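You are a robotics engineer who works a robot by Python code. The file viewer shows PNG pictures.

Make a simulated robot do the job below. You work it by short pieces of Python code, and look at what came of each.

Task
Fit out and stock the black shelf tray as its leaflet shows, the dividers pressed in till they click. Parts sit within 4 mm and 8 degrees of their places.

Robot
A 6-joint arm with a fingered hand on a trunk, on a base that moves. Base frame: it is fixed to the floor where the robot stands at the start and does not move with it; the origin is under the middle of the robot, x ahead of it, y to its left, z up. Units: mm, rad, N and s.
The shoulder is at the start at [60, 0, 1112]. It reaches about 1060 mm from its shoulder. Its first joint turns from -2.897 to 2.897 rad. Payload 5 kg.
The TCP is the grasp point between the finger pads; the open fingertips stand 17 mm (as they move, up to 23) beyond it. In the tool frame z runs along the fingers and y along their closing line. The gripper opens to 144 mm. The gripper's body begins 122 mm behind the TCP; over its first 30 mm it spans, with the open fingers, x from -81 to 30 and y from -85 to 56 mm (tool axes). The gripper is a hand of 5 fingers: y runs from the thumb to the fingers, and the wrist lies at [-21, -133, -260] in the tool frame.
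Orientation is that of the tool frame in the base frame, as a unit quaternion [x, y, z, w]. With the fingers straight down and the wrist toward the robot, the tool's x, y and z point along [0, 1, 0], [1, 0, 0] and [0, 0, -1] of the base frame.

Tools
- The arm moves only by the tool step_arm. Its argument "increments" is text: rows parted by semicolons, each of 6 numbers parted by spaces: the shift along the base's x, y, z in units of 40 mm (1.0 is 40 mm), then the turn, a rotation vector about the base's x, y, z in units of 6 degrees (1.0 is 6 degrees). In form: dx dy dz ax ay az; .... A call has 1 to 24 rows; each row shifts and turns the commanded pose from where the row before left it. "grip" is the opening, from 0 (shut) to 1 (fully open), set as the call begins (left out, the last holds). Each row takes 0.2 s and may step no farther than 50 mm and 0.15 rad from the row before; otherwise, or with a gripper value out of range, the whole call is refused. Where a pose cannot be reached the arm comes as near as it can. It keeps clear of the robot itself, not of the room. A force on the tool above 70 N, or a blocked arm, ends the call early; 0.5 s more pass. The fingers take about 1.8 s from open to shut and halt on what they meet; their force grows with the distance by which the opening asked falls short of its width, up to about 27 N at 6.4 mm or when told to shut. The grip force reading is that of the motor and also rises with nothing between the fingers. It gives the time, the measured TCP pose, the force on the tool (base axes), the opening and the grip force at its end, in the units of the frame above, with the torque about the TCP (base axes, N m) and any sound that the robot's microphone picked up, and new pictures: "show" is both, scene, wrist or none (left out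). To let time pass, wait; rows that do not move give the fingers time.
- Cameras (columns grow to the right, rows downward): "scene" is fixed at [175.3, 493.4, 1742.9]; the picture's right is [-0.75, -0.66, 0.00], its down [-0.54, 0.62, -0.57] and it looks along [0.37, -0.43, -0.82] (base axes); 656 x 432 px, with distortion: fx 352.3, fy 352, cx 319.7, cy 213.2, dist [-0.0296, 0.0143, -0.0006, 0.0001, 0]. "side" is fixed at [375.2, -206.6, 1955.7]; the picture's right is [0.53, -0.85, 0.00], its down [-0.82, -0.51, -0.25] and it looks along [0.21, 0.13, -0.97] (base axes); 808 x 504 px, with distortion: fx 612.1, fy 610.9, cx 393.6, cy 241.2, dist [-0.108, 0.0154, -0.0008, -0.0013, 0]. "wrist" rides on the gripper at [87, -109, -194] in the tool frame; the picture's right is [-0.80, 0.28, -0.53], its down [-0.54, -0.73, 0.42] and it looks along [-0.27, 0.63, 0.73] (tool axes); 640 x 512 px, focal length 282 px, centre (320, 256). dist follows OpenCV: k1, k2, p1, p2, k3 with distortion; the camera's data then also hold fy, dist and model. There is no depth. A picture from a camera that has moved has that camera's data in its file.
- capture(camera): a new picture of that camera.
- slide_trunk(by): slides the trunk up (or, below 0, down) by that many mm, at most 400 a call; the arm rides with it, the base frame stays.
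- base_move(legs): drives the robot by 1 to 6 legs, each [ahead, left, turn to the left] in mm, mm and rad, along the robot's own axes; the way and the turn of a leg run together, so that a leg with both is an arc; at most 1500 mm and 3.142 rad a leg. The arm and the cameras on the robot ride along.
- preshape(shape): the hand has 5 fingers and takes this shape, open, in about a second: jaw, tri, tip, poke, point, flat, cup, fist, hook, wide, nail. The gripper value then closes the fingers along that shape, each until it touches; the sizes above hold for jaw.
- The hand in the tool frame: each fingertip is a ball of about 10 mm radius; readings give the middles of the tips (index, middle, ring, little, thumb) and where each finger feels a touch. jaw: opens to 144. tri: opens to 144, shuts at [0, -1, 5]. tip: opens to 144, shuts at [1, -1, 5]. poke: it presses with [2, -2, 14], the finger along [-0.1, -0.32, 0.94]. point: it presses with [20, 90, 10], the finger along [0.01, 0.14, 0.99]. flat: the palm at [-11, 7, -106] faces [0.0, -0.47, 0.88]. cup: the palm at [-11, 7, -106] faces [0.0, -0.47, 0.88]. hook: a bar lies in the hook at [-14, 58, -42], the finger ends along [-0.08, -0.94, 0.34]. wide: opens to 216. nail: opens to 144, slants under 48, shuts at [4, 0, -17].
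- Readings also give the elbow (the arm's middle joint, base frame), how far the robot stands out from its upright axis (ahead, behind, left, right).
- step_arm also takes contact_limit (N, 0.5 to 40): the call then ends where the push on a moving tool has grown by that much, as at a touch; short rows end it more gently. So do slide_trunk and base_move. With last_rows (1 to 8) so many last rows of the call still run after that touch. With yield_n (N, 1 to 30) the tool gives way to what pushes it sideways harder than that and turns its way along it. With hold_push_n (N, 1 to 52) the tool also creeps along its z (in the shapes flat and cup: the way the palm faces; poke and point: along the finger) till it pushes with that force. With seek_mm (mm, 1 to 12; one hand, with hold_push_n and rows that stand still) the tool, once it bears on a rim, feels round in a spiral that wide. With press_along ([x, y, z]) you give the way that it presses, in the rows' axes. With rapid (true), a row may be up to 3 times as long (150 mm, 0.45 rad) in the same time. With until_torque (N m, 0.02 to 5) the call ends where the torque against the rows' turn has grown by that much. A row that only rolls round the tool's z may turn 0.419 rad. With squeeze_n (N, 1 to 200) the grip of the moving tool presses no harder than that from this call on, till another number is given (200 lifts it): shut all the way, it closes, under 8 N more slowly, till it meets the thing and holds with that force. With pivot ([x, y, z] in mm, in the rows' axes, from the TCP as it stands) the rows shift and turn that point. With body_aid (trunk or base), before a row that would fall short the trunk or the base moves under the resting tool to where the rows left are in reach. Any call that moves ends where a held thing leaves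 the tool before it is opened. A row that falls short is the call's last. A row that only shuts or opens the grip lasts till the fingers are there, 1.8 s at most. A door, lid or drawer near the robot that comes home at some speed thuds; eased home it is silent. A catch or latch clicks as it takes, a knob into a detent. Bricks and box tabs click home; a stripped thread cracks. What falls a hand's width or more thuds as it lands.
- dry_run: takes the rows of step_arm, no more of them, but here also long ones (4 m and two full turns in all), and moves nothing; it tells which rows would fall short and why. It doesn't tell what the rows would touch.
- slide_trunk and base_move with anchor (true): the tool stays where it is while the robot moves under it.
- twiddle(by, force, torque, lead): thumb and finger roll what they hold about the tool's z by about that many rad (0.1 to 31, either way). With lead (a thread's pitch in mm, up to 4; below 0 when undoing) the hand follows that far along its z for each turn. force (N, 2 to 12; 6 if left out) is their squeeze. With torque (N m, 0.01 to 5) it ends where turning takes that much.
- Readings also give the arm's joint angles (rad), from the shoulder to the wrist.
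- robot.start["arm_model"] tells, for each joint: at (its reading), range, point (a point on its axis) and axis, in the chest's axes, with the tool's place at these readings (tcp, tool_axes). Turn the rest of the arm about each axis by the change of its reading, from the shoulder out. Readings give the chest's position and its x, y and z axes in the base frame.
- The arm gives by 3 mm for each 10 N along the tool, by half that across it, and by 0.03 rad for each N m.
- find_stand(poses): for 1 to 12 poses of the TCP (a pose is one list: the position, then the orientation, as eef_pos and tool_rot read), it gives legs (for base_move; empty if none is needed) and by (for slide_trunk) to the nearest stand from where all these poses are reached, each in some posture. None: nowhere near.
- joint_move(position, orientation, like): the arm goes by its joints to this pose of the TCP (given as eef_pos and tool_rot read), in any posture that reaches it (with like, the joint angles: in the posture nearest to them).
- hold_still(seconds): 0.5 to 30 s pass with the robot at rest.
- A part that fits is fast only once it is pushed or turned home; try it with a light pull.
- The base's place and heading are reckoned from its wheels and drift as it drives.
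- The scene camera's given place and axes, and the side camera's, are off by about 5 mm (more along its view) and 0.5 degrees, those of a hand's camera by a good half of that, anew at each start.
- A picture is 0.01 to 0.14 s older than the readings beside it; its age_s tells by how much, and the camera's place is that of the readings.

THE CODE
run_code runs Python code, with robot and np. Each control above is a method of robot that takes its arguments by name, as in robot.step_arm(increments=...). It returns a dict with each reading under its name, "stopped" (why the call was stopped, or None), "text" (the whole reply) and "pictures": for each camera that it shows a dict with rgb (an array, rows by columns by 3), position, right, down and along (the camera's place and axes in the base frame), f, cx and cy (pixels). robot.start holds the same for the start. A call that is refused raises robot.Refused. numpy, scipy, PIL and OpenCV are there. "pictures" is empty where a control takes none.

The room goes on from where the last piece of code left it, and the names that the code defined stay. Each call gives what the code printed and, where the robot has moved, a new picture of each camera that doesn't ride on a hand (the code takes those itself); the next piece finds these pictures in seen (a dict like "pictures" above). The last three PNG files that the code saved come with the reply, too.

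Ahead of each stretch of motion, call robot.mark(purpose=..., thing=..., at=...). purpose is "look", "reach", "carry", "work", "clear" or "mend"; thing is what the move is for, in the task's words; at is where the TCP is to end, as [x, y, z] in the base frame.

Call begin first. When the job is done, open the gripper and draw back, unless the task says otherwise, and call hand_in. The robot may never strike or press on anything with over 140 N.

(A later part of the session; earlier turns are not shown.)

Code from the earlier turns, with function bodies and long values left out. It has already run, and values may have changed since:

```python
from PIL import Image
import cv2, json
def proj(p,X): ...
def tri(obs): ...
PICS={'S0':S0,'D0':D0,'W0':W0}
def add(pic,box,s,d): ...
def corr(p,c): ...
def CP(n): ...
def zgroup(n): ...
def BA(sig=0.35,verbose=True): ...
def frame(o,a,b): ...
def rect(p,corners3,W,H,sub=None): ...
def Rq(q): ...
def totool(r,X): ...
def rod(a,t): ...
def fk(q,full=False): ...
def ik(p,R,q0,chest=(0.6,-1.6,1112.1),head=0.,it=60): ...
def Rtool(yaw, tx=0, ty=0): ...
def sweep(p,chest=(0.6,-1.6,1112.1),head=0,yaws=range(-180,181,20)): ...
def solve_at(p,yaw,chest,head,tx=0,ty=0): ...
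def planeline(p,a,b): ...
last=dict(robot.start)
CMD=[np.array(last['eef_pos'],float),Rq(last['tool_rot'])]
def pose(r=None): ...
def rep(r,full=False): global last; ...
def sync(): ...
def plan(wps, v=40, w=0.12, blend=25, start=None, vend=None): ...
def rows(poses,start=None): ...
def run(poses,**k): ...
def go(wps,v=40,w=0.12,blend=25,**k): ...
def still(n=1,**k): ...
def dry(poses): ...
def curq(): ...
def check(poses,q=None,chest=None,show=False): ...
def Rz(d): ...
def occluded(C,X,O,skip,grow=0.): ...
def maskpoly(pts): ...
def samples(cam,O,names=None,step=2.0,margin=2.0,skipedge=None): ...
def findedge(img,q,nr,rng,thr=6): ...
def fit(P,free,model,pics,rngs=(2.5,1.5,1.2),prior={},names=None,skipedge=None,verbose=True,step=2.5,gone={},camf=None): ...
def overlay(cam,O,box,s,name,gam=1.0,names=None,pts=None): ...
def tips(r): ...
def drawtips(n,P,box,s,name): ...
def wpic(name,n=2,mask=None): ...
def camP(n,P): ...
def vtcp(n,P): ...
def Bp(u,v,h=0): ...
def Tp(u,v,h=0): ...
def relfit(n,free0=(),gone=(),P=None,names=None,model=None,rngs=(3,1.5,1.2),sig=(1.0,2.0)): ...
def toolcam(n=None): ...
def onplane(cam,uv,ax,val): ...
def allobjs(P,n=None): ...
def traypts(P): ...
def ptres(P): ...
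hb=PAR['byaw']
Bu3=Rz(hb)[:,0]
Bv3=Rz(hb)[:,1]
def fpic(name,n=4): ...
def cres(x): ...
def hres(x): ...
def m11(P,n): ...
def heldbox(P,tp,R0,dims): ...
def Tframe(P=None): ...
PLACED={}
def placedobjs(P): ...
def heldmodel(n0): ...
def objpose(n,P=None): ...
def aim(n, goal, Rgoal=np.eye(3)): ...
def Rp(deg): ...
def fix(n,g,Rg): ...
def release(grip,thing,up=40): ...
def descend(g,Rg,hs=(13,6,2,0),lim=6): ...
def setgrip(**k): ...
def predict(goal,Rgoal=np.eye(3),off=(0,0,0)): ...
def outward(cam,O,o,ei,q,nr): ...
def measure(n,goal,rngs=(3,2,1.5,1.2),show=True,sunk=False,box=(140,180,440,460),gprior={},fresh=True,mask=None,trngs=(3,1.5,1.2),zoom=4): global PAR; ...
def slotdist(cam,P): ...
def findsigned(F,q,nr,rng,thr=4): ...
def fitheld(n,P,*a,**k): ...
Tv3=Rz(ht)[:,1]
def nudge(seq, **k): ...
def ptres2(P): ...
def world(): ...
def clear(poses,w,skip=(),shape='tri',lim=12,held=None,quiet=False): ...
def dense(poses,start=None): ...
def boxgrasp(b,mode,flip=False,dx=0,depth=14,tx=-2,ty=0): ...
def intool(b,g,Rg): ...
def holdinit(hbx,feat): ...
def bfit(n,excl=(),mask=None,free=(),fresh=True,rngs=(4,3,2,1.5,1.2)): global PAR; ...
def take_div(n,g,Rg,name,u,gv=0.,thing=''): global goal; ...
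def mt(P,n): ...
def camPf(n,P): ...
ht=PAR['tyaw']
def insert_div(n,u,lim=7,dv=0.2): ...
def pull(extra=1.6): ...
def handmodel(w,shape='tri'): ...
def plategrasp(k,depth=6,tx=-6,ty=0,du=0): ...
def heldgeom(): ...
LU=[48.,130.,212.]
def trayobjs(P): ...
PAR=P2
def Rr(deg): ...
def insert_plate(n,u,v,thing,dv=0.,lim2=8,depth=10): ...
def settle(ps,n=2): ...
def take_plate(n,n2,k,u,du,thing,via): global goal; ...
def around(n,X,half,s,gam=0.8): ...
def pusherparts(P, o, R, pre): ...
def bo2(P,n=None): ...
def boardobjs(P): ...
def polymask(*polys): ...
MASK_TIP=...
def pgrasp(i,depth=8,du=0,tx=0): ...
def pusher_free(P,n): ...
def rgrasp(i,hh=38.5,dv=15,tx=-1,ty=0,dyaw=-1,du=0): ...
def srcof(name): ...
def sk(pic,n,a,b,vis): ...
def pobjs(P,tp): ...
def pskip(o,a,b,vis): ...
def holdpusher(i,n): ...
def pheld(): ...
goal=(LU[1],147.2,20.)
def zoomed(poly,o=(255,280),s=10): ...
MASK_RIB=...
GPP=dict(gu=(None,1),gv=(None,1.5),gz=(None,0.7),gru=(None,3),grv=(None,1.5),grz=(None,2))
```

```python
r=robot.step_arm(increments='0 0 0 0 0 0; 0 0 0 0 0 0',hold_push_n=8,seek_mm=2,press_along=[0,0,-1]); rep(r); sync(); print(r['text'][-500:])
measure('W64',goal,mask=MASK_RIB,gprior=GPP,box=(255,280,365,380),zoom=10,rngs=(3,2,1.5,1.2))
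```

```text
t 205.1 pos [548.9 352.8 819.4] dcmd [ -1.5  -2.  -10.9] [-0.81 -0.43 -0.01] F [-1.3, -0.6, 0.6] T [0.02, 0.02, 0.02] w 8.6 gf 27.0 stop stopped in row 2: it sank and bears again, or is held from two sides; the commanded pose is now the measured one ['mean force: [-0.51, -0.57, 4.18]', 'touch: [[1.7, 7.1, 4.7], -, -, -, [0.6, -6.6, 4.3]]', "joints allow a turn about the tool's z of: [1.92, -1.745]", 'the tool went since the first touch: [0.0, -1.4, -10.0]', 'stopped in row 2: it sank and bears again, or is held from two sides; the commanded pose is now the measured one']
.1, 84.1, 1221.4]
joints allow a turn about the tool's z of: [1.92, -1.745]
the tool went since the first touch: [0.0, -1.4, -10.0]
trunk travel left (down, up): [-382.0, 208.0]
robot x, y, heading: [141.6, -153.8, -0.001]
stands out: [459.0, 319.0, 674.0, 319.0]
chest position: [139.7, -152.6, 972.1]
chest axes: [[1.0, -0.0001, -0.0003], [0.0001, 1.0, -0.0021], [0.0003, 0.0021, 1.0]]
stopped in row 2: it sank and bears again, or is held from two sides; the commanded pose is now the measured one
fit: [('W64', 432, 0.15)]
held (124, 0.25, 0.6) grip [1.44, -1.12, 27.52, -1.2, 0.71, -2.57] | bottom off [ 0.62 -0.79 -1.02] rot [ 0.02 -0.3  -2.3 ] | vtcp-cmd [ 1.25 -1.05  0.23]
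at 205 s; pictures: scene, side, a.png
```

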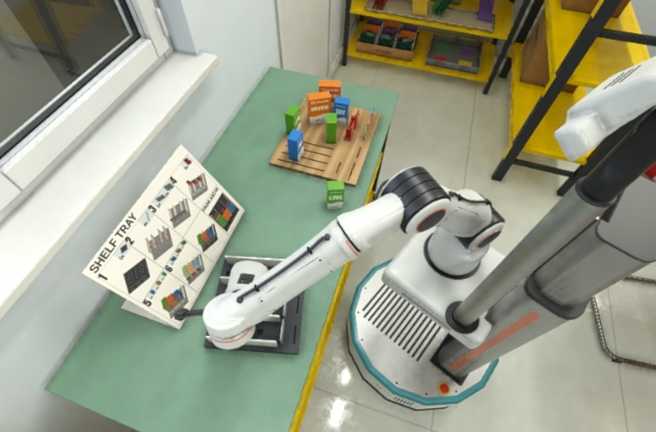

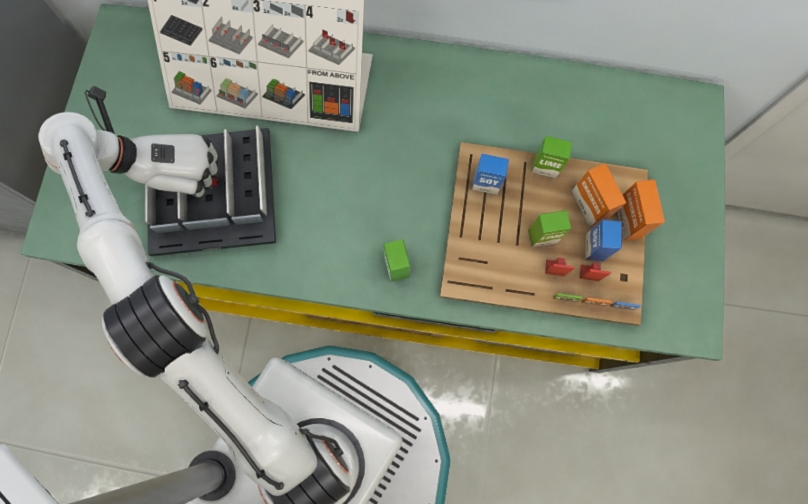

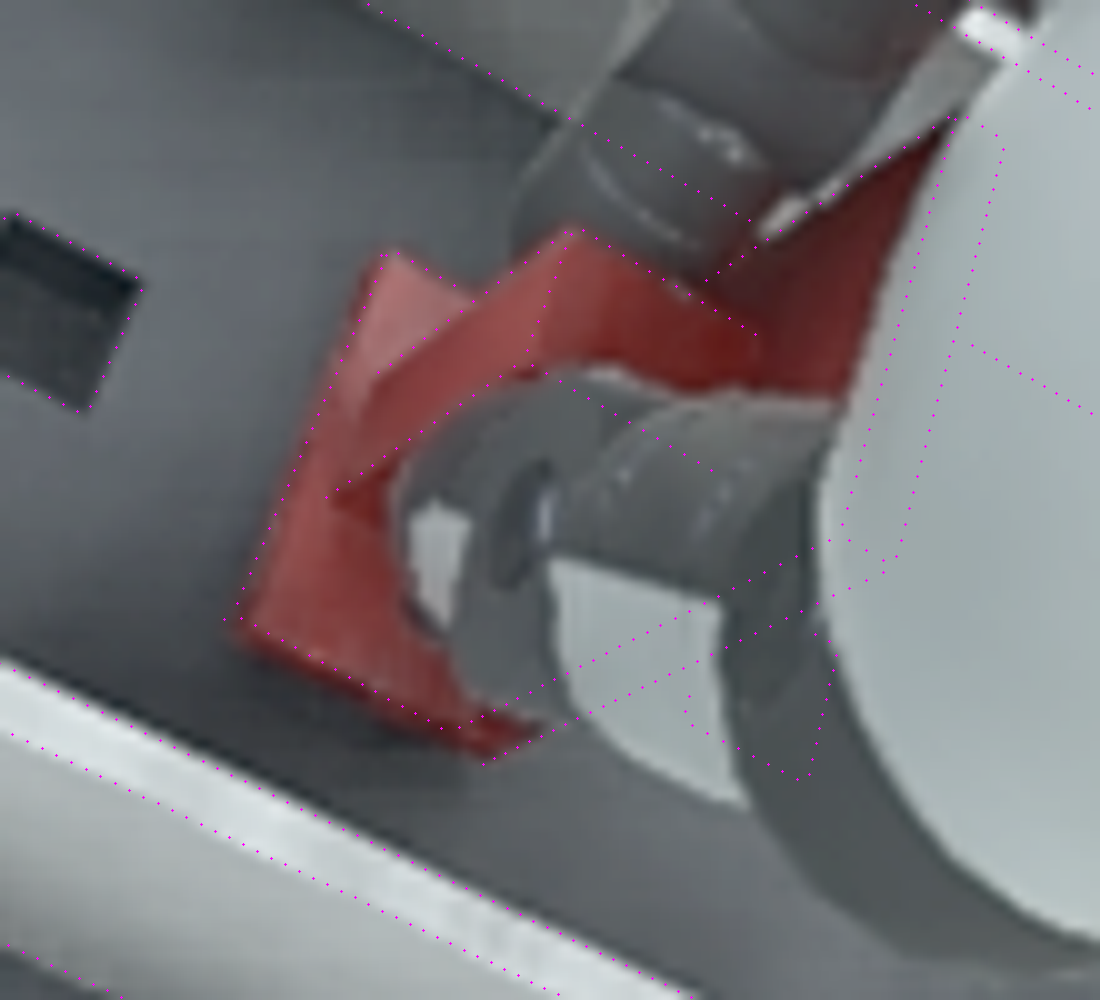

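```python
PLACED['pp1']=(LU[1],147.2-12,40,4.5,69.4); PLACED['pr1']=(LU[1],147.2,14,20,45)
r=release(0.13,'pusher'); print(r['fingertips'])
wpic('W65',3,MASK_RIB)
def drawhand(n,w,box,s,name,shape='tip',only=('index','thumb','middle')):
    cam=camP(n,PAR); p,R=vtcp(n,PAR); N,C,rr=handmodel(w,shape); X=p+C@R.T
    img=(255*(cam['rgb']/255.)**0.55).astype(np.uint8)
    im=np.array(Image.fromarray(img).crop(box).resize(((box[2]-box[0])*s,(box[3]-box[1])*s),Image.BICUBIC))
    for i,(nm,x,r_) in enumerate(zip(N,X,rr)):
        if not nm.startswith(only) or i%7 not in (0,3,6) or nm[-1] not in '012': continue
        d=x-cam['position']; L=np.linalg.norm(d); d/=L; a=np.cross(d,[0,0,1.]); a/=np.linalg.norm(a); b=np.cross(d,a); t=np.linspace(0,2*np.pi,50)
        q=proj(cam,x+r_*(np.cos(t)[:,None]*a+np.sin(t)[:,None]*b))
        for u in (q-np.array(box[:2])+0.5)*s-0.5: cv2.circle(im,(int(u[0]),int(u[1])),1,{'i':(255,0,255),'t':(255,255,0),'m':(0,255,255)}[nm[0]],-1)
    Image.fromarray(im).save(name)
drawhand('W64',10.4,(280,200,420,390),6,'a.png'); drawhand('W65',r['gripper_width']+1.3,(280,200,420,390),6,'b.png')
```

```text
t 206.4 pos [549.1 352.1 818.8] dcmd [ 0.2 -0.7 -0.6] [0.11 0.04 0.  ] F [0.7, 0.7, -0.3] T [-0.01, 0.0, 0.02] w 20.3 gf 0.0 stop None ['mean force: [-0.25, -0.14, 0.62]', "joints allow a turn about the tool's z of: [1.92, -1.745]"]
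[[1.2, 20.5, 5.1], [-11.0, -5.3, -76.1], [-35.7, -9.7, -85.1], [-52.1, -11.5, -93.4], [0.2, -21.0, 3.8]]
at 206 s; pictures: scene, side, a.png, b.png
```

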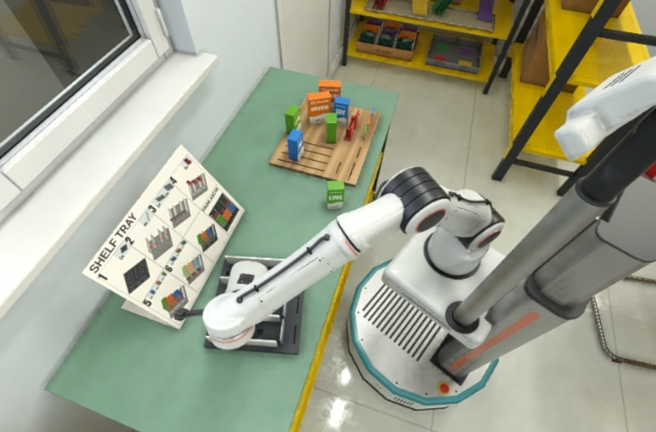

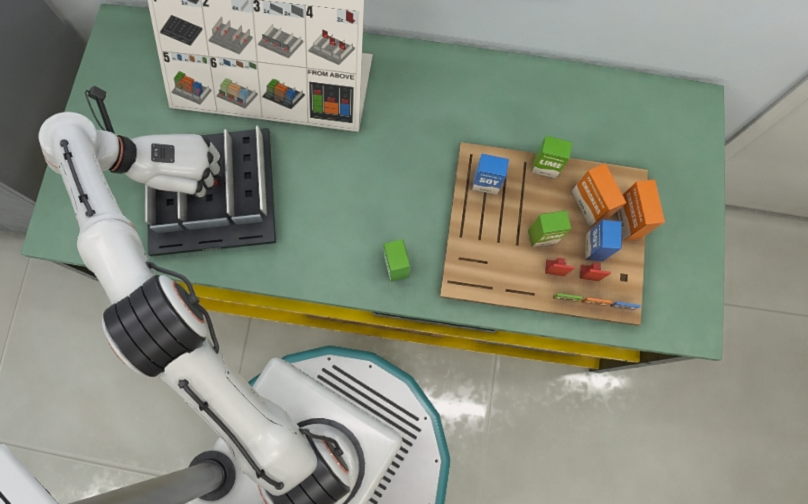

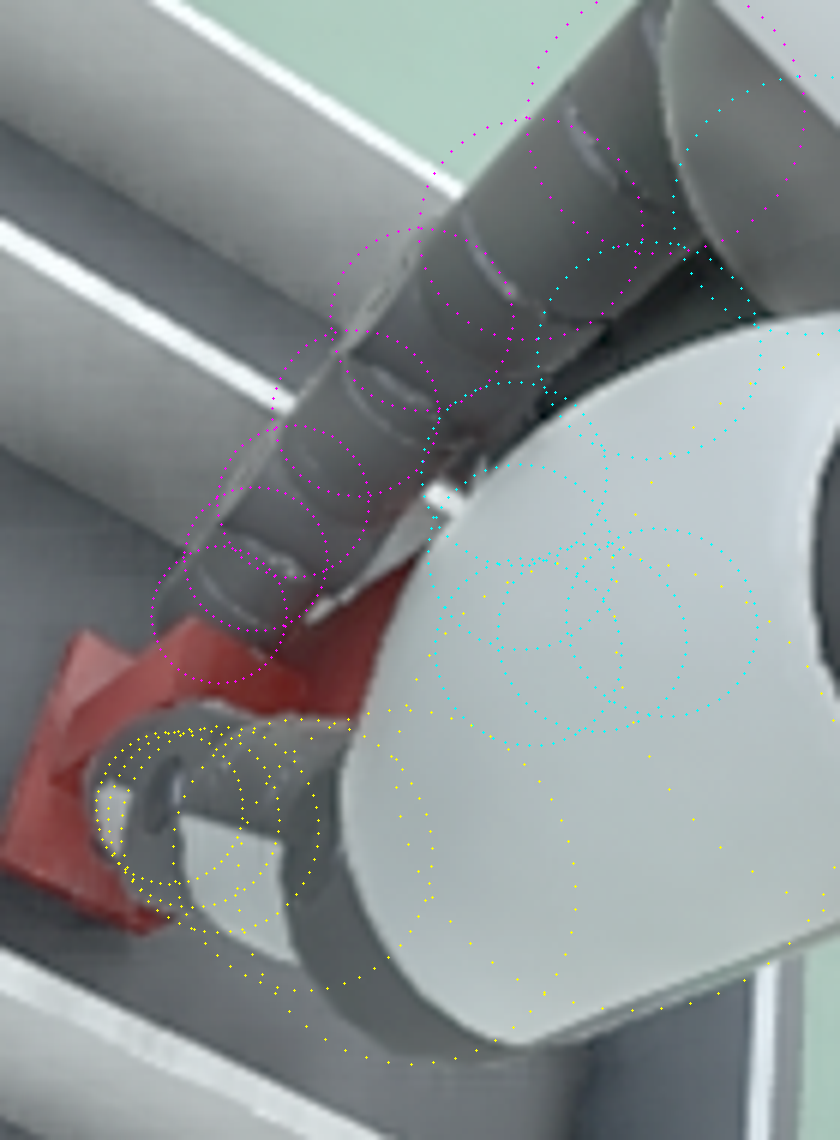

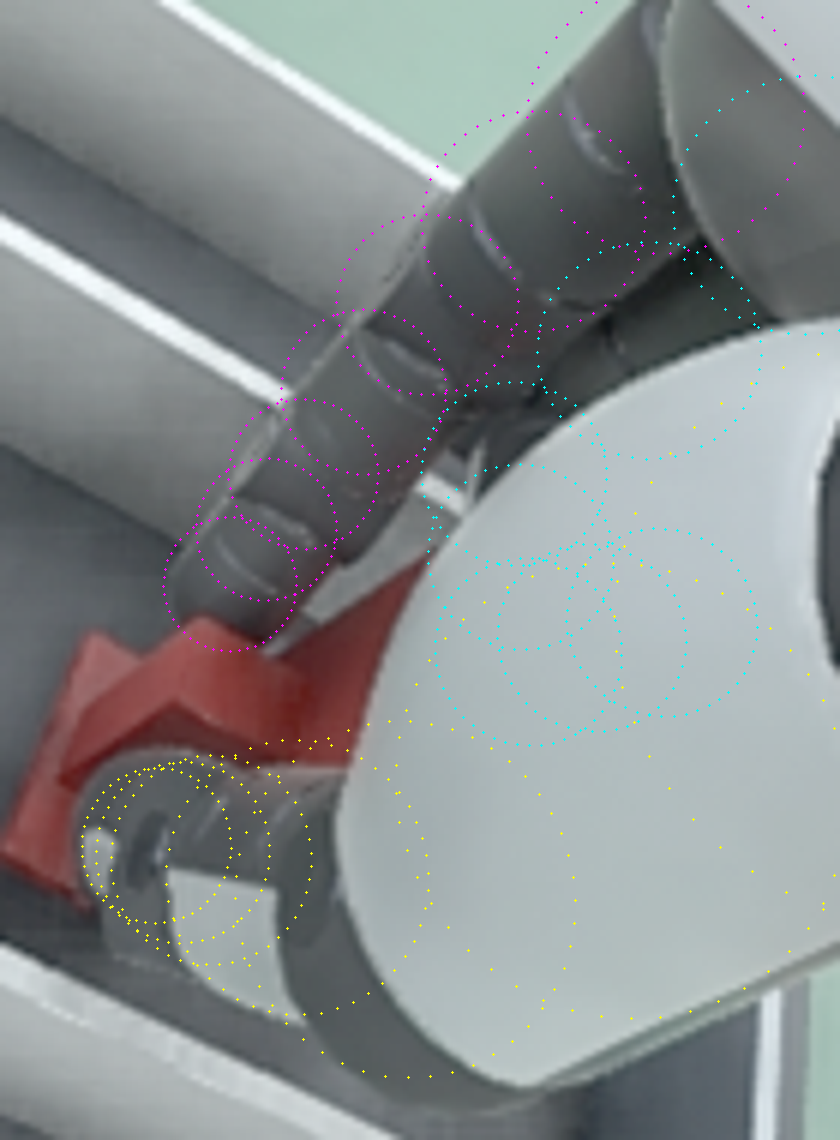

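```python
_hm2=handmodel
def handmodel(w,shape='tri'):
    N,C,r=_hm2(w,shape); C=C.copy(); r=r.copy()
    for i,n in enumerate(N):
        if n=='thumb0': r[i]=max(r[i],11.5)
        if shape=='tip' and n.startswith('index') and n[-1] in '01': C[i,0]=C[i,0]*0.6; r[i]-=0.5
    return N,C,r
# refit the pusher's shape now that it is seated at a known place
def seated(P,n):
    O=trayobjs(P); O.update({k:v for k,v in placedobjs(P).items() if k not in('pp1','pr1')}); R=Rz(ht+P['qc'])
    O.update(pusherparts(P,Tp(LU[1]+P['qu'],147.2+P['qv'],0.05)-R[:,1]*12,R,'H')); return O
Q=dict(PAR,qu=0.,qv=0.,qc=0.); PICS['W65']['mask']=polymask([(290,335),(298,323),(312,322),(336,326),(349,293),(420,250),(420,390),(300,365)],[(305,300),(330,240),(392,175),(640,255),(640,512),(352,290),(322,306),(312,300)])
ek=[f'eW65_{i}' for i in range(6)]
for k in ek: Q.setdefault(k,0.)
Q=fit(Q,ek,seated,['W65'],names=list(trayobjs(Q)),step=2,prior={k:(0,0.5 if i<3 else 1.) for i,k in enumerate(ek)})
Q=fit(Q,['qu','qv','qc','pRw','pRd','pRh','pFd','pFh'],seated,['W65'],names=['H','Hr','Hf'],step=1,rngs=(1.5,1.2,1),prior=dict(qu=(0,.3),qv=(0,.3),qc=(0,1),pRw=(12,0.5),pRd=(20,.5),pRh=(45,1),pFd=(23,1),pFh=(4,.5)))
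print({k:round(float(Q[k]),2) for k in ['qu','qv','qc','pRw','pRd','pRh','pFd','pFh']})
overlay(camP('W65',Q),seated(Q,0),(265,280,365,370),11,'a.png',0.6)
for hh in (40,41.5,43):
  for tx in (-8,-4,0):
    for w,up in ((8.7,0),(14.5,0),(14.5,4)):
        Rg=Rtool(ht,tx,0); g=Tp(LU[0],187.2+3,hh+up)-Rg@np.array([0.4,0.5,4.6]); print(hh,tx,w,up,end=' '); clear((g,Rg),w,shape='tip',lim=9)
```

```text
fit: [('W65', 425, 0.14)]
fit: [('W65', 170, 0.21)]
{'qu': 0.8, 'qv': 0.39, 'qc': -1.25, 'pRw': 14.09, 'pRd': 18.14, 'pRh': 43.01, 'pFd': 20.81, 'pFh': 2.25}
40 -8 8.7 0 clearance {'pd0': (-2.1, 'thumb0', 0), 'pd1': (2.9, 'index0', 0)}
40 -8 14.5 0 clearance {'pd0': (-4.0, 'thumb0', 0), 'pd1': (0.8, 'index0', 0)}
40 -8 14.5 4 clearance {'pd0': (-1.9, 'thumb0', 0), 'pd1': (2.9, 'index0', 0)}
40 -4 8.7 0 clearance {'pd0': (-0.5, 'thumb0', 0), 'pd1': (1.3, 'index0', 0)}
40 -4 14.5 0 clearance {'pd0': (-2.6, 'thumb0', 0), 'pd1': (-0.5, 'index0', 0)}
40 -4 14.5 4 clearance {'pd0': (-0.9, 'thumb0', 0), 'pd1': (1.7, 'index0', 0)}
40 0 8.7 0 clearance {'pd0': (1.0, 'thumb0', 0), 'pd1': (-0.1, 'index0', 0)}
40 0 14.5 0 clearance {'pd0': (-1.4, 'thumb0', 0), 'pd1': (-2.3, 'index0', 0)}
40 0 14.5 4 clearance {'pd0': (0.1, 'thumb0', 0), 'pd1': (0.2, 'index0', 0)}
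41.5 -8 8.7 0 clearance {'pd0': (-1.1, 'thumb0', 0), 'pd1': (3.7, 'index0', 0)}
41.5 -8 14.5 0 clearance {'pd0': (-3.2, 'thumb0', 0), 'pd1': (1.6, 'index0', 0)}
41.5 -8 14.5 4 clearance {'pd0': (-1.1, 'thumb0', 0), 'pd1': (3.7, 'index0', 0)}
41.5 -4 8.7 0 clearance {'pd0': (0.3, 'thumb0', 0), 'pd1': (2.3, 'index0', 0)}
41.5 -4 14.5 0 clearance {'pd0': (-1.9, 'thumb0', 0), 'pd1': (0.2, 'index0', 0)}
41.5 -4 14.5 4 clearance {'pd0': (-0.2, 'thumb0', 0), 'pd1': (2.5, 'index0', 0)}
41.5 0 8.7 0 clearance {'pd0': (1.5, 'thumb0', 0), 'pd1': (0.7, 'index0', 0)}
41.5 0 14.5 0 clearance {'pd0': (-0.8, 'thumb0', 0), 'pd1': (-1.2, 'index0', 0)}
41.5 0 14.5 4 clearance {'pd0': (0.6, 'thumb0', 0), 'pd1': (1.2, 'index0', 0)}
43 -8 8.7 0 clearance {'pd0': (-0.2, 'thumb0', 0), 'pd1': (4.5, 'index0', 0)}
43 -8 14.5 0 clearance {'pd0': (-2.4, 'thumb0', 0), 'pd1': (2.4, 'index0', 0)}
43 -8 14.5 4 clearance {'pd0': (-0.5, 'thumb0', 0), 'pd1': (4.5, 'index0', 0)}
43 -4 8.7 0 clearance {'pd0': (1.1, 'thumb0', 0), 'pd1': (3.2, 'index0', 0)}
43 -4 14.5 0 clearance {'pd0': (-1.2, 'thumb0', 0), 'pd1': (1.1, 'index0', 0)}
43 -4 14.5 4 clearance {'pd0': (0.4, 'thumb0', 0), 'pd1': (3.4, 'index0', 0)}
43 0 8.7 0 clearance {'pd0': (2.2, 'thumb0', 0), 'pd1': (1.7, 'index0', 0)}
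43 0 14.5 0 clearance {'pd0': (-0.3, 'thumb0', 0), 'pd1': (-0.3, 'index0', 0)}
43 0 14.5 4 clearance {'pd0': (1.2, 'thumb0', 0), 'pd1': (2.2, 'index0', 0)}
at 206 s; pictures: a.png
```

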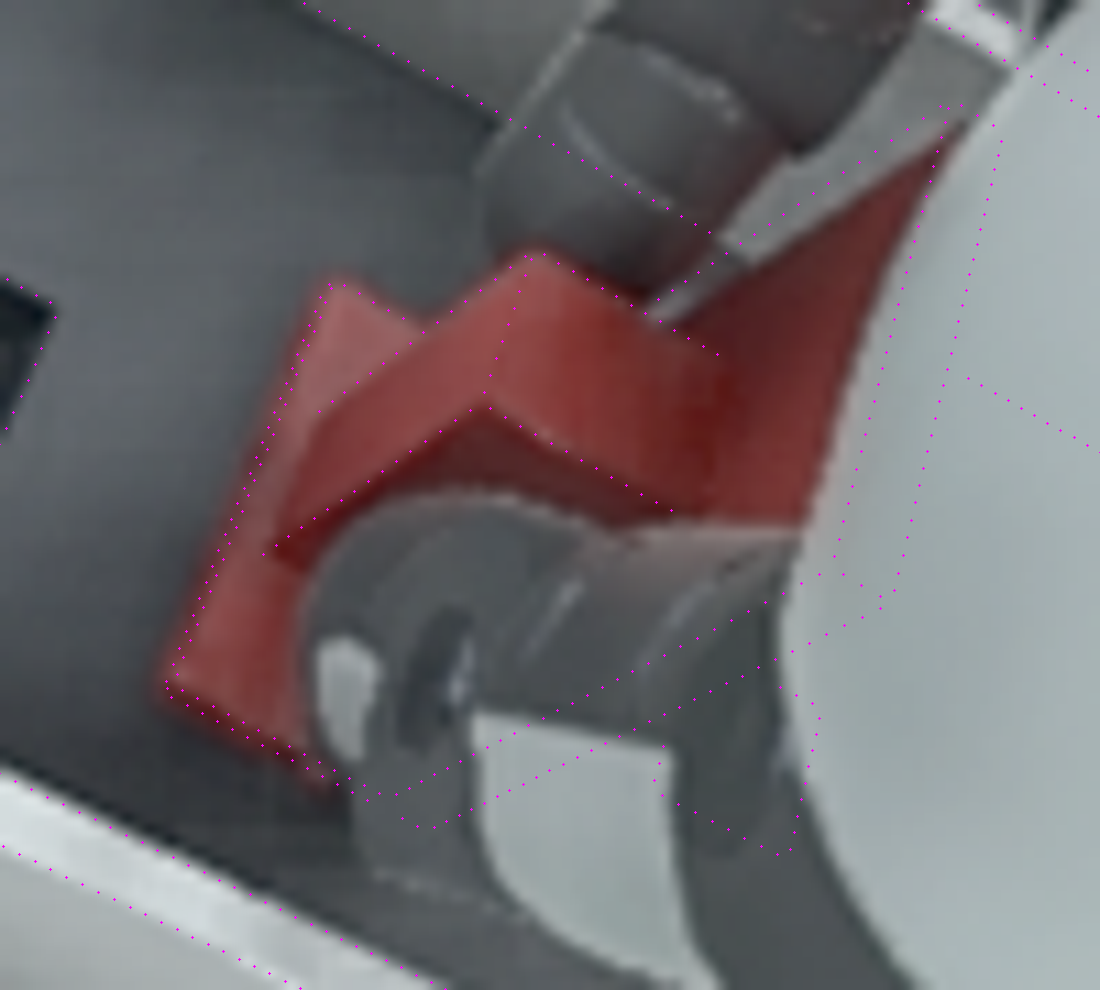

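```python
PEGV=12.0; PAR.update(pRw=13.8,pRd=19.6,pRh=45.,pFd=23.2,pFh=4.)
def goto_pusher(i,first=()):
    g,Rg=rgrasp(i,hh=41,dv=15.5,ty=2)
    robot.mark(purpose='clear',thing='pusher',at=list(CMD[0]+[0,0,60]))
    p0=CMD[0].copy(); s=(p0+[0,0,12]+Tv3*1.,CMD[1])
    ps=[(p0+[0,0,4],CMD[1]),s]+plan([(p0+[0,0,75]+Tv3*3,None),(Bp(-130,150,150),Rtool(hb+10,-1,2)),(Bp(PAR[f'Pu{i}']-70,70,160),Rtool(hb+2,-1,2)),(g+[0,0,85],Rg),(g+[0,0,43],Rg)],v=47,blend=20,start=s)
    check(ps); c=clear(dense(ps)[8:],24,shape='tip',lim=15); return ps,g
ps,g=goto_pusher(1)
print(len(ps))
```

```text
23 rows; max err 0.0 max dq [0.11 0.12 0.14 0.04 0.08 0.08] min|q5| 0.87 end [ 0.27  0.34  1.75 -1.    0.87  1.2 ]
clearance {'P1': (8.5, 'thumb0', 83), 'B2': (13.0, 'index0', 81), 'pd1': (12.5, 'thumb0', 0), 'pp1': (1.6, 'thumb0', 0), 'pr1': (6.6, 'index0', 0)}
23
at 206 s; pictures: none, as the robot has not moved
```

```python
ps[0]=(ps[0][0]+Tv3*0.8,ps[0][1])
robot.mark(purpose='reach',thing='pusher',at=list(g))
r=run(settle(ps,1),grip=0.17)
def seeP(n,i):
    p,R=bfit(n,excl=['B1','O1','O2'],mask=MASK_TIP)
    T=p+np.array(last['fingertips'])@R.T; print('tips in board frame',(T[[0,4]]-Bp(PAR[f'Pu{i}'],PAR['Pv'],0))@Rz(hb))
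    O={k:v for k,v in world().items() if k[0] in 'PL' or k in('B2','G3')}; O['hole']=(Bp(360,90,0.05),Rz(hb),np.array([7.25,7.25,0]))
    overlay(camP(n,PAR),O,(220,240,370,420),6,'a.png',0.7,pts=T)
seeP('W66',1)
```

```text
t 212.3 pos [ 792.5 -412.8  867.8] dcmd [ 1.3 -1.4  2.6] [ 0.1  -0.36  0.  ] F [-0.5, 0.1, -0.5] T [-0.01, -0.04, -0.01] w 25.4 gf 0.1 stop None ["joints allow a turn about the tool's z of: [1.745, -0.524]"]
fit: [('W66', 700, 0.21)]
vtcp-cmd [ 1.89 -2.24  2.13] [-0.04 -0.02  0.04] reading-cmd [ 1.33 -1.42  2.59]
tips in board frame [[ 25.22  15.73  85.13]
 [-22.21  16.38  86.36]]
at 212 s; pictures: scene, side, a.png
```

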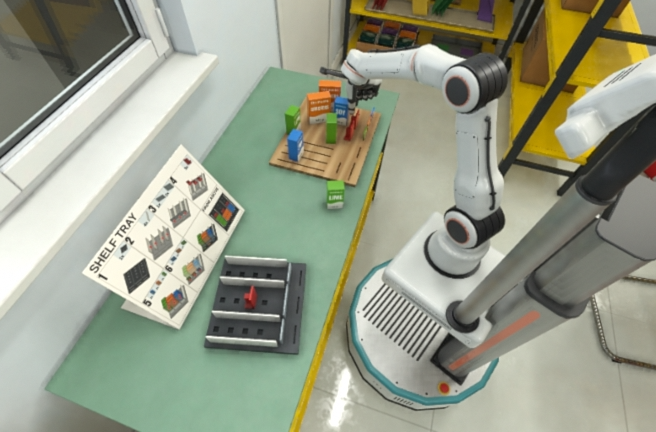

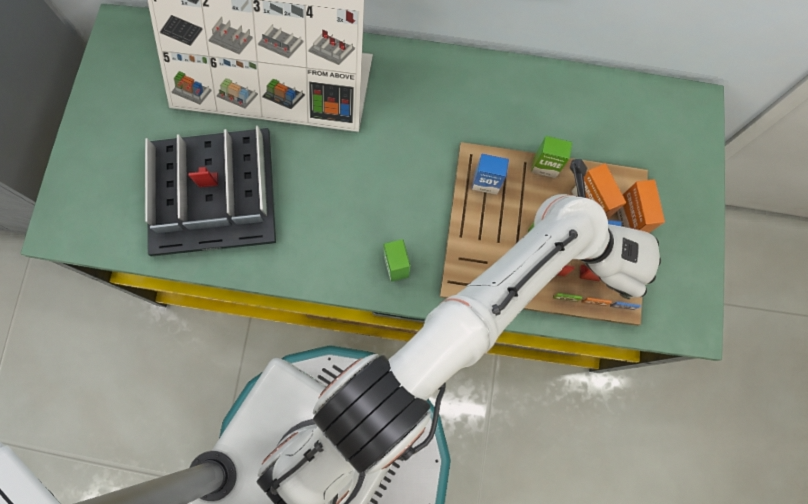

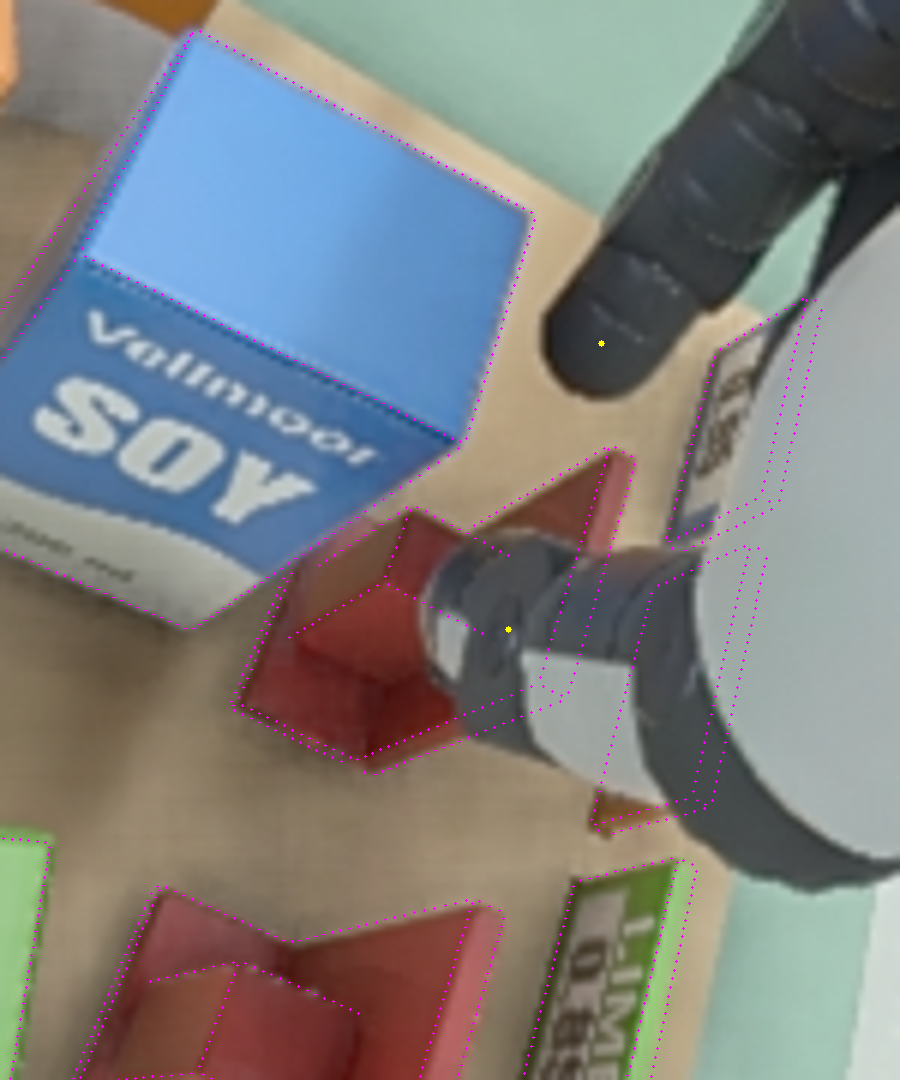

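```python
g,Rg=rgrasp(1,hh=41,dv=16,ty=2,du=-0.7); g1,R1=fix('W66',g,Rg)
descend(g1,R1,hs=(34,24,15,7,2.5,0),lim=3)
seeP('W67',1)
```

```text
t 214.6 pos [ 791.7 -407.6  819.5] dcmd [ 2.2  0.7 -0.6] [ 0.06 -0.38  0.04] F [0.7, 0.2, -0.1] T [0.02, -0.02, 0.0] w 25.4 gf 0.0 stop None ["joints allow a turn about the tool's z of: [1.92, -0.524]"]
fit: [('W67', 617, 0.3)]
vtcp-cmd [ 1.76 -0.62  0.73] [-0.31 -0.12  0.11] reading-cmd [ 2.23  0.7  -0.58]
tips in board frame [[ 20.19  15.88  38.68]
 [-27.24  16.5   39.72]]
at 215 s; pictures: scene, side, a.png
```

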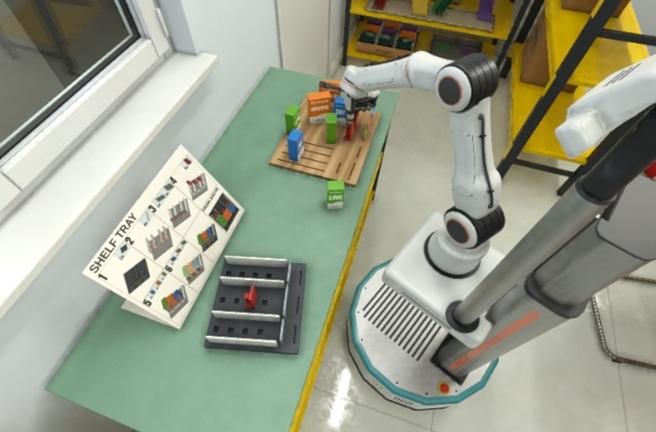

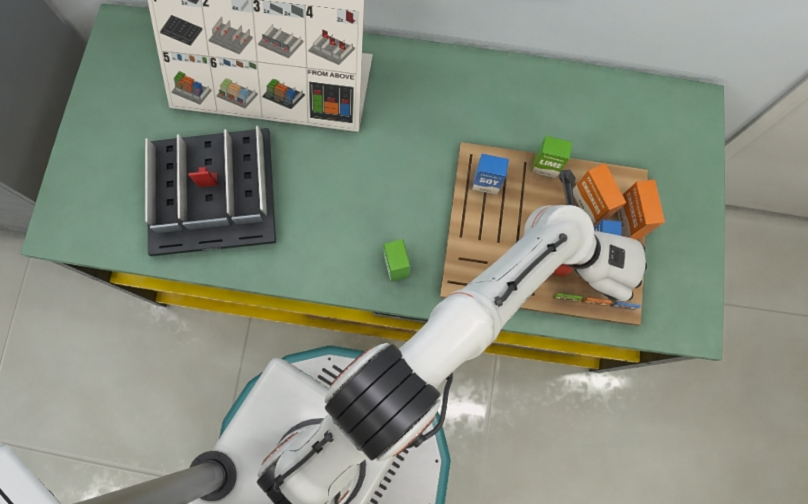

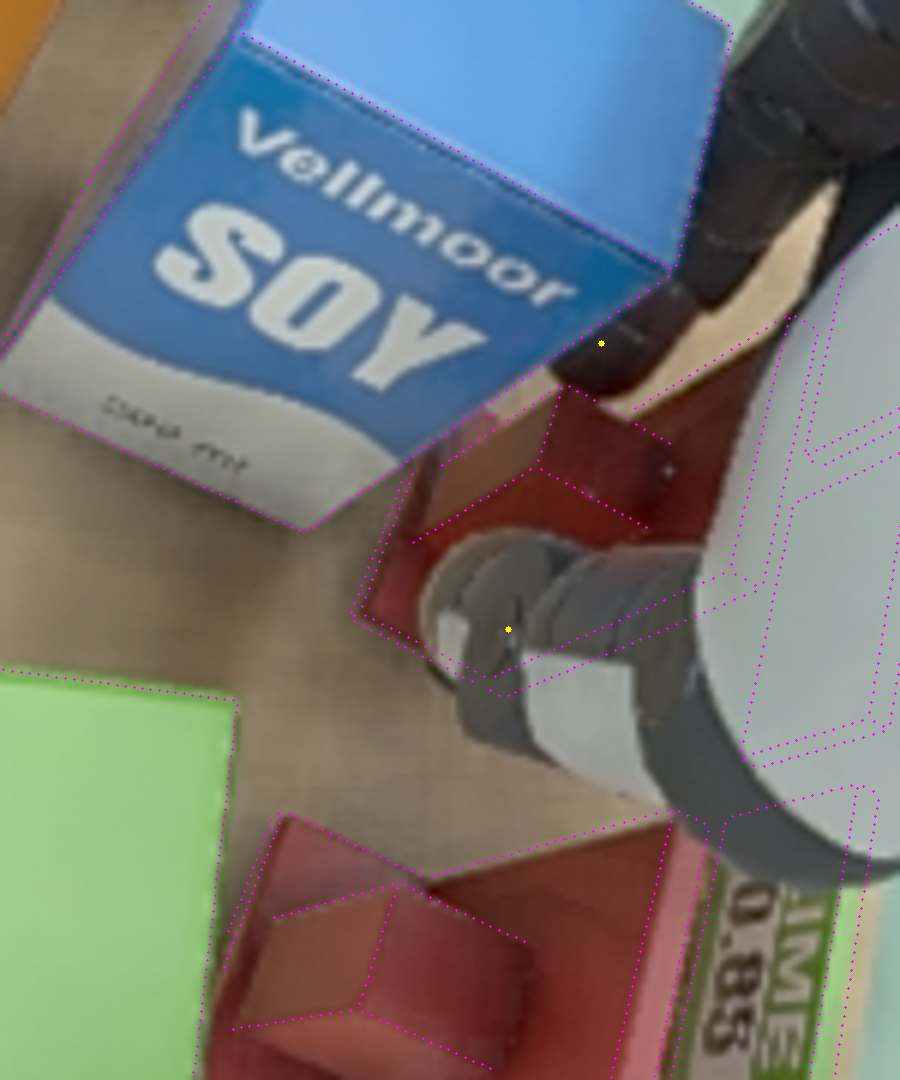

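```python
r=run([(CMD[0]+Bu3*2.2+[0,0,2.0]-Bv3*0.5,CMD[1])])
r=still(1,grip=0.0,squeeze_n=200); print(r['fingertips'])
p,R=bfit('W68',excl=['B1','O1','O2','P1','P1r','P1f'],mask=MASK_TIP)
T=p+np.array(last['fingertips'])@R.T; print('tips in board frame',(T[[0,4]]-Bp(290,PAR['Pv'],0))@Rz(hb))
O={k:v for k,v in world().items() if k[0] in 'PL' or k in('B2','G3')}
overlay(camP('W68',PAR),O,(255,280,365,380),10,'a.png',0.6,pts=T)
```

```text
t 215.3 pos [ 792.6 -410.   823. ] dcmd [2.7 0.5 0.9] [ 0.06 -0.38  0.04] F [-0.3, 0.4, -0.2] T [0.01, 0.03, 0.02] w 25.4 gf 0.1 stop None ["joints allow a turn about the tool's z of: [1.92, -0.524]"]
t 216.8 pos [ 788.3 -411.1  821.9] dcmd [-1.6 -0.6 -0.2] [ 0.14 -0.13 -0.43] F [-4.0, -0.8, -0.4] T [-0.06, 0.1, -0.25] w 11.7 gf 26.9 stop None ['mean force: [-1.22, -0.45, 0.34]', 'touch: [[9.8, 7.8, 5.5], -, -, -, [4.4, -6.5, 3.5]]', "joints allow a turn about the tool's z of: [1.92, -0.524]"]
[[10.7, 13.7, 6.3], [-12.7, -6.0, -75.1], [-35.6, -10.5, -85.3], [-51.1, -10.1, -95.0], [3.0, -13.7, 3.0]]
fit: [('W68', 541, 0.25)]
vtcp-cmd [-0.34 -1.11  0.32] [-0.07  0.13 -0.43] reading-cmd [-1.57 -0.58 -0.18]
tips in board frame [[ 13.58  23.86  40.05]
 [-14.06  16.78  42.63]]
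at 217 s; pictures: scene, side, a.png
```

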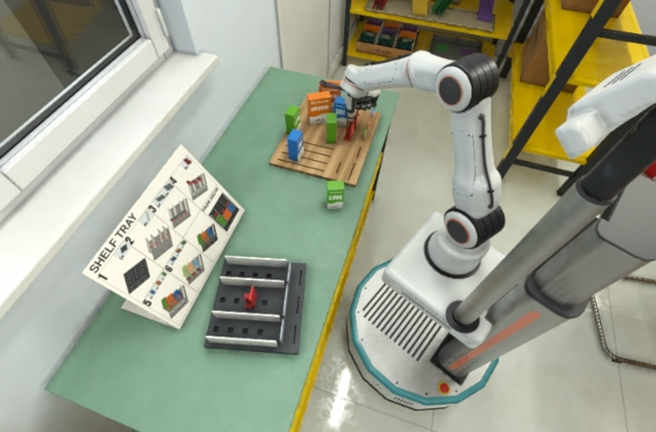

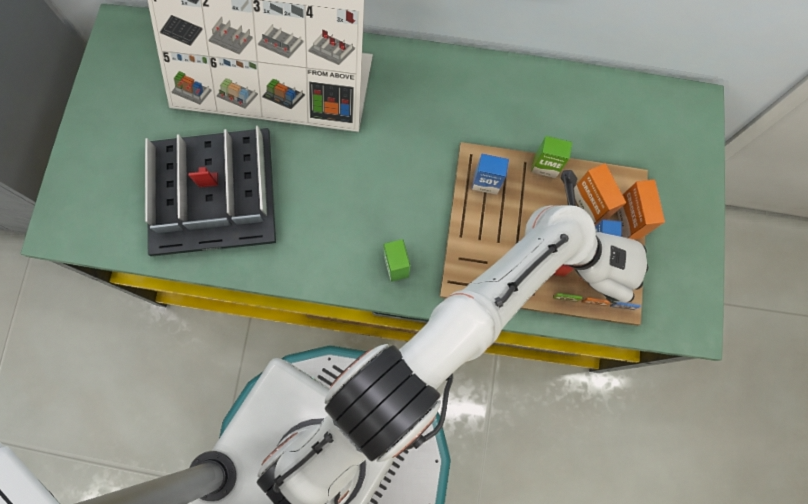

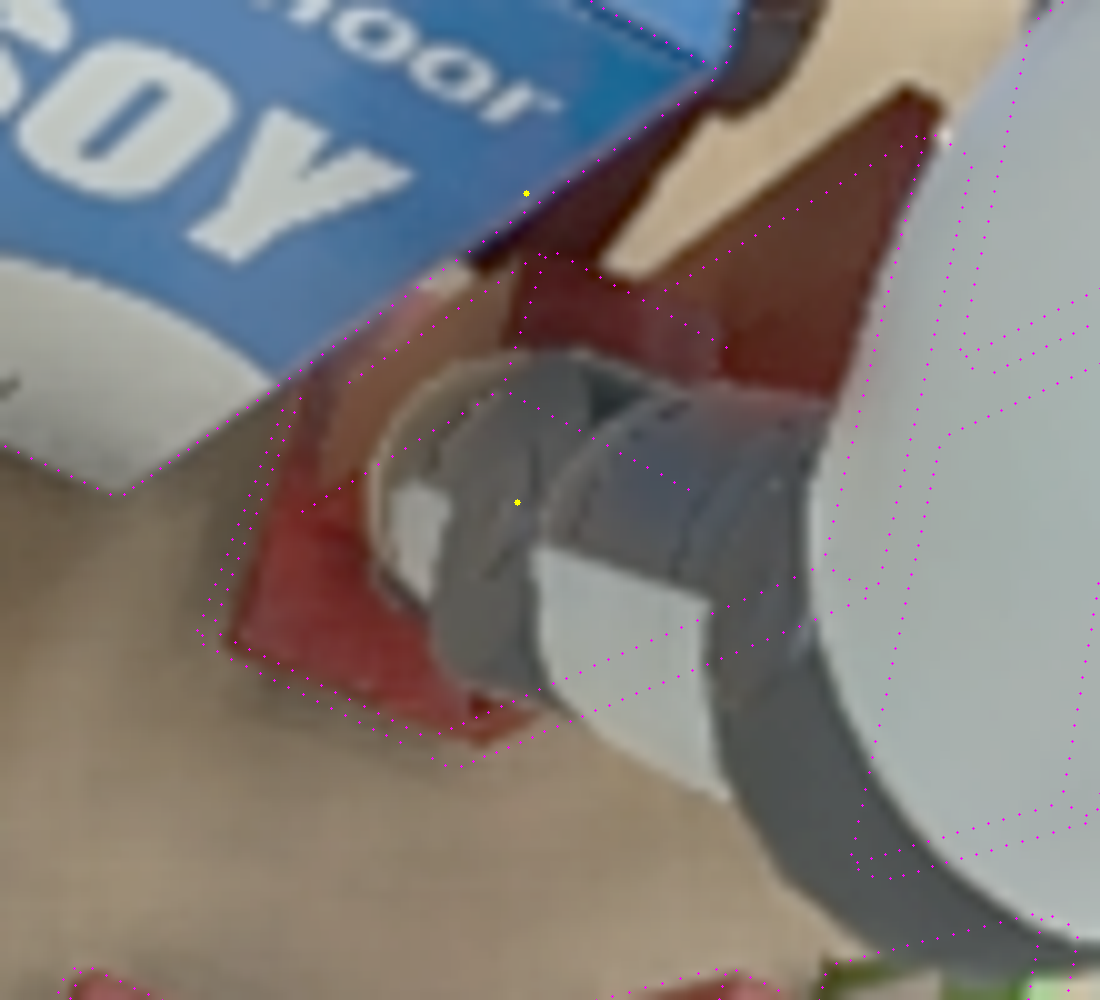

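```python
robot.mark(purpose='mend',thing='pusher',at=list(CMD[0]))
r=still(1,grip=0.16); print(r['fingertips'])
seeP('W69',1)
```

```text
t 218.7 pos [ 790.3 -412.3  822.2] dcmd [ 0.4 -1.8  0.1] [ 0.09  0.09 -0.43] F [-0.2, -0.1, 0.9] T [-0.02, -0.01, 0.0] w 23.4 gf 0.0 stop None ['mean force: [0.47, 0.15, 0.09]', "joints allow a turn about the tool's z of: [1.92, -0.524]"]
[[1.0, 21.3, 5.8], [-12.2, -5.9, -72.0], [-34.9, -10.7, -82.8], [-52.5, -11.5, -91.9], [0.0, -21.9, 3.8]]
fit: [('W69', 594, 0.27)]
vtcp-cmd [ 0.44 -0.74  0.8 ] [-0.15  0.33 -0.52] reading-cmd [ 0.43 -1.78  0.12]
tips in board frame [[ 20.88  14.76  40.84]
 [-22.36  14.9   42.08]]
at 219 s; pictures: scene, side, a.png
```

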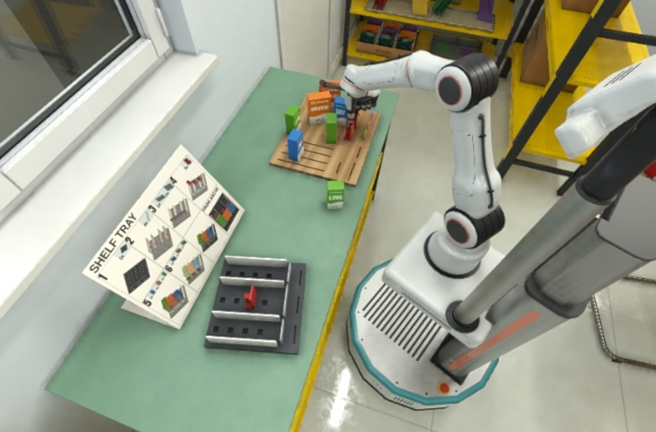

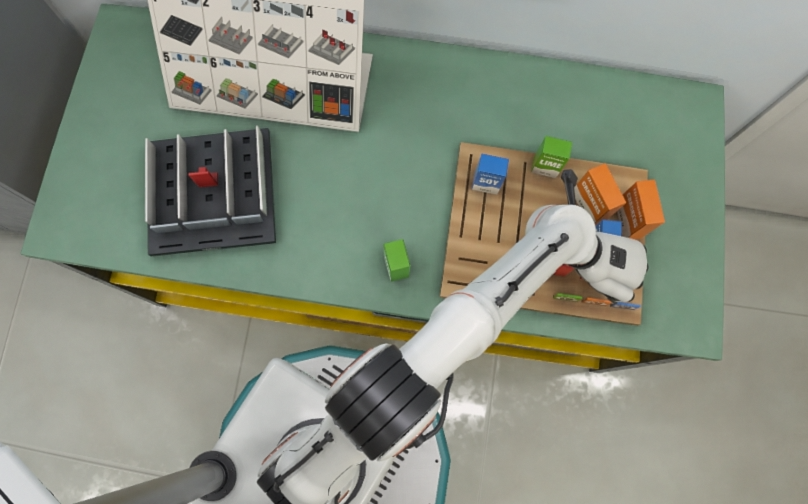

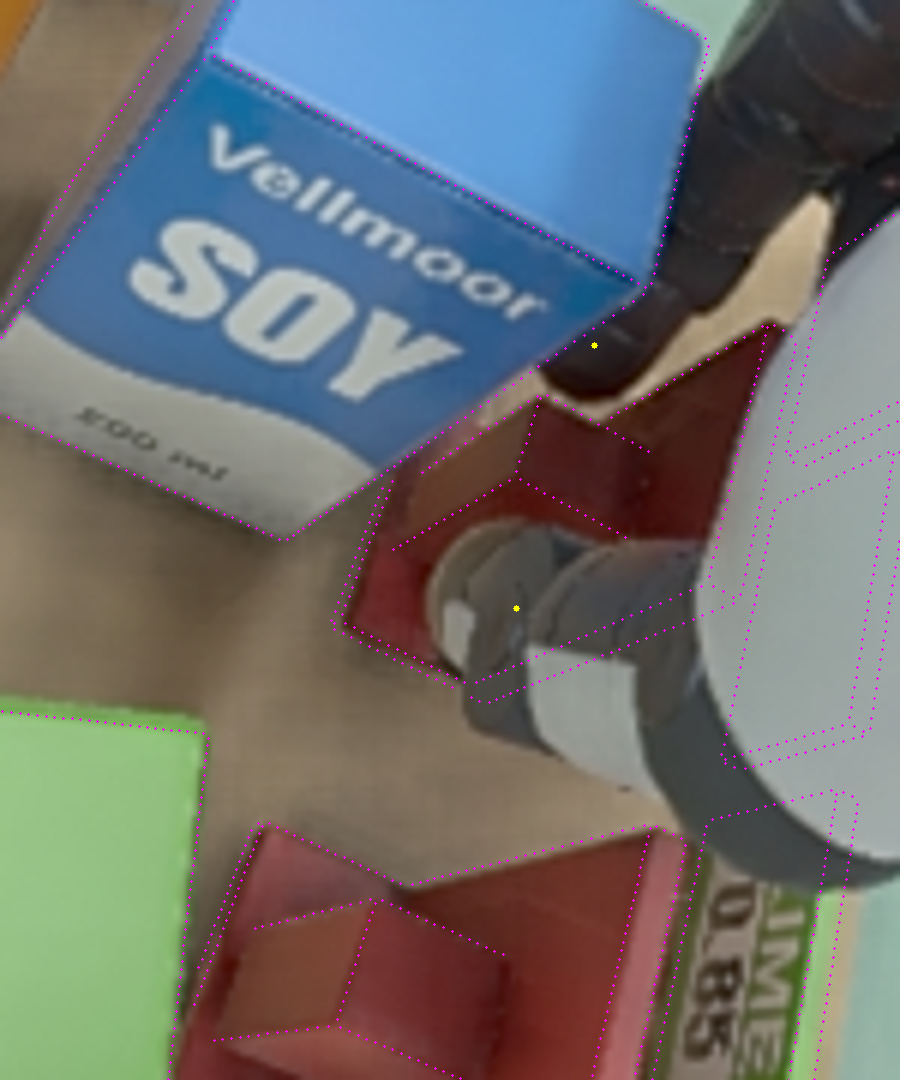

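```python
robot.mark(purpose='reach',thing='pusher',at=list(CMD[0]))
r=still(1,grip=0.0,squeeze_n=7.5); print(r['fingertips'])
p,R=bfit('W70',excl=['B1','O1','O2','P1','P1r','P1f'],mask=MASK_TIP)
T=p+np.array(last['fingertips'])@R.T; print('tips in board frame',(T[[0,4]]-Bp(290,PAR['Pv'],0))@Rz(hb))
O={k:v for k,v in world().items() if k[0] in 'PL' or k in('B2','G3')}
overlay(camP('W70',PAR),O,(255,280,365,380),10,'a.png',0.6,pts=T)
```

```text
t 220.0 pos [ 790.2 -412.3  822.1] dcmd [ 0.3 -1.8  0. ] [ 0.09  0.09 -0.43] F [-0.8, -0.4, 0.7] T [0.0, -0.03, -0.01] w 10.6 gf 7.2 stop None ['mean force: [0.16, -0.28, 0.07]', 'touch: [[1.7, 5.1, 4.8], -, -, -, [0.8, -8.2, 4.0]]', "joints allow a turn about the tool's z of: [1.92, -0.524]"]
[[1.2, 14.2, 6.3], [-11.9, -4.8, -73.9], [-35.4, -9.8, -84.8], [-51.2, -10.9, -93.3], [0.0, -17.4, 3.1]]
fit: [('W70', 558, 0.26)]
vtcp-cmd [ 0.43 -0.79  0.68] [-0.16  0.35 -0.51] reading-cmd [ 0.33 -1.78  0.02]
tips in board frame [[ 13.84  15.14  40.11]
 [-17.83  14.72  42.74]]
at 220 s; pictures: scene, side, a.png
```

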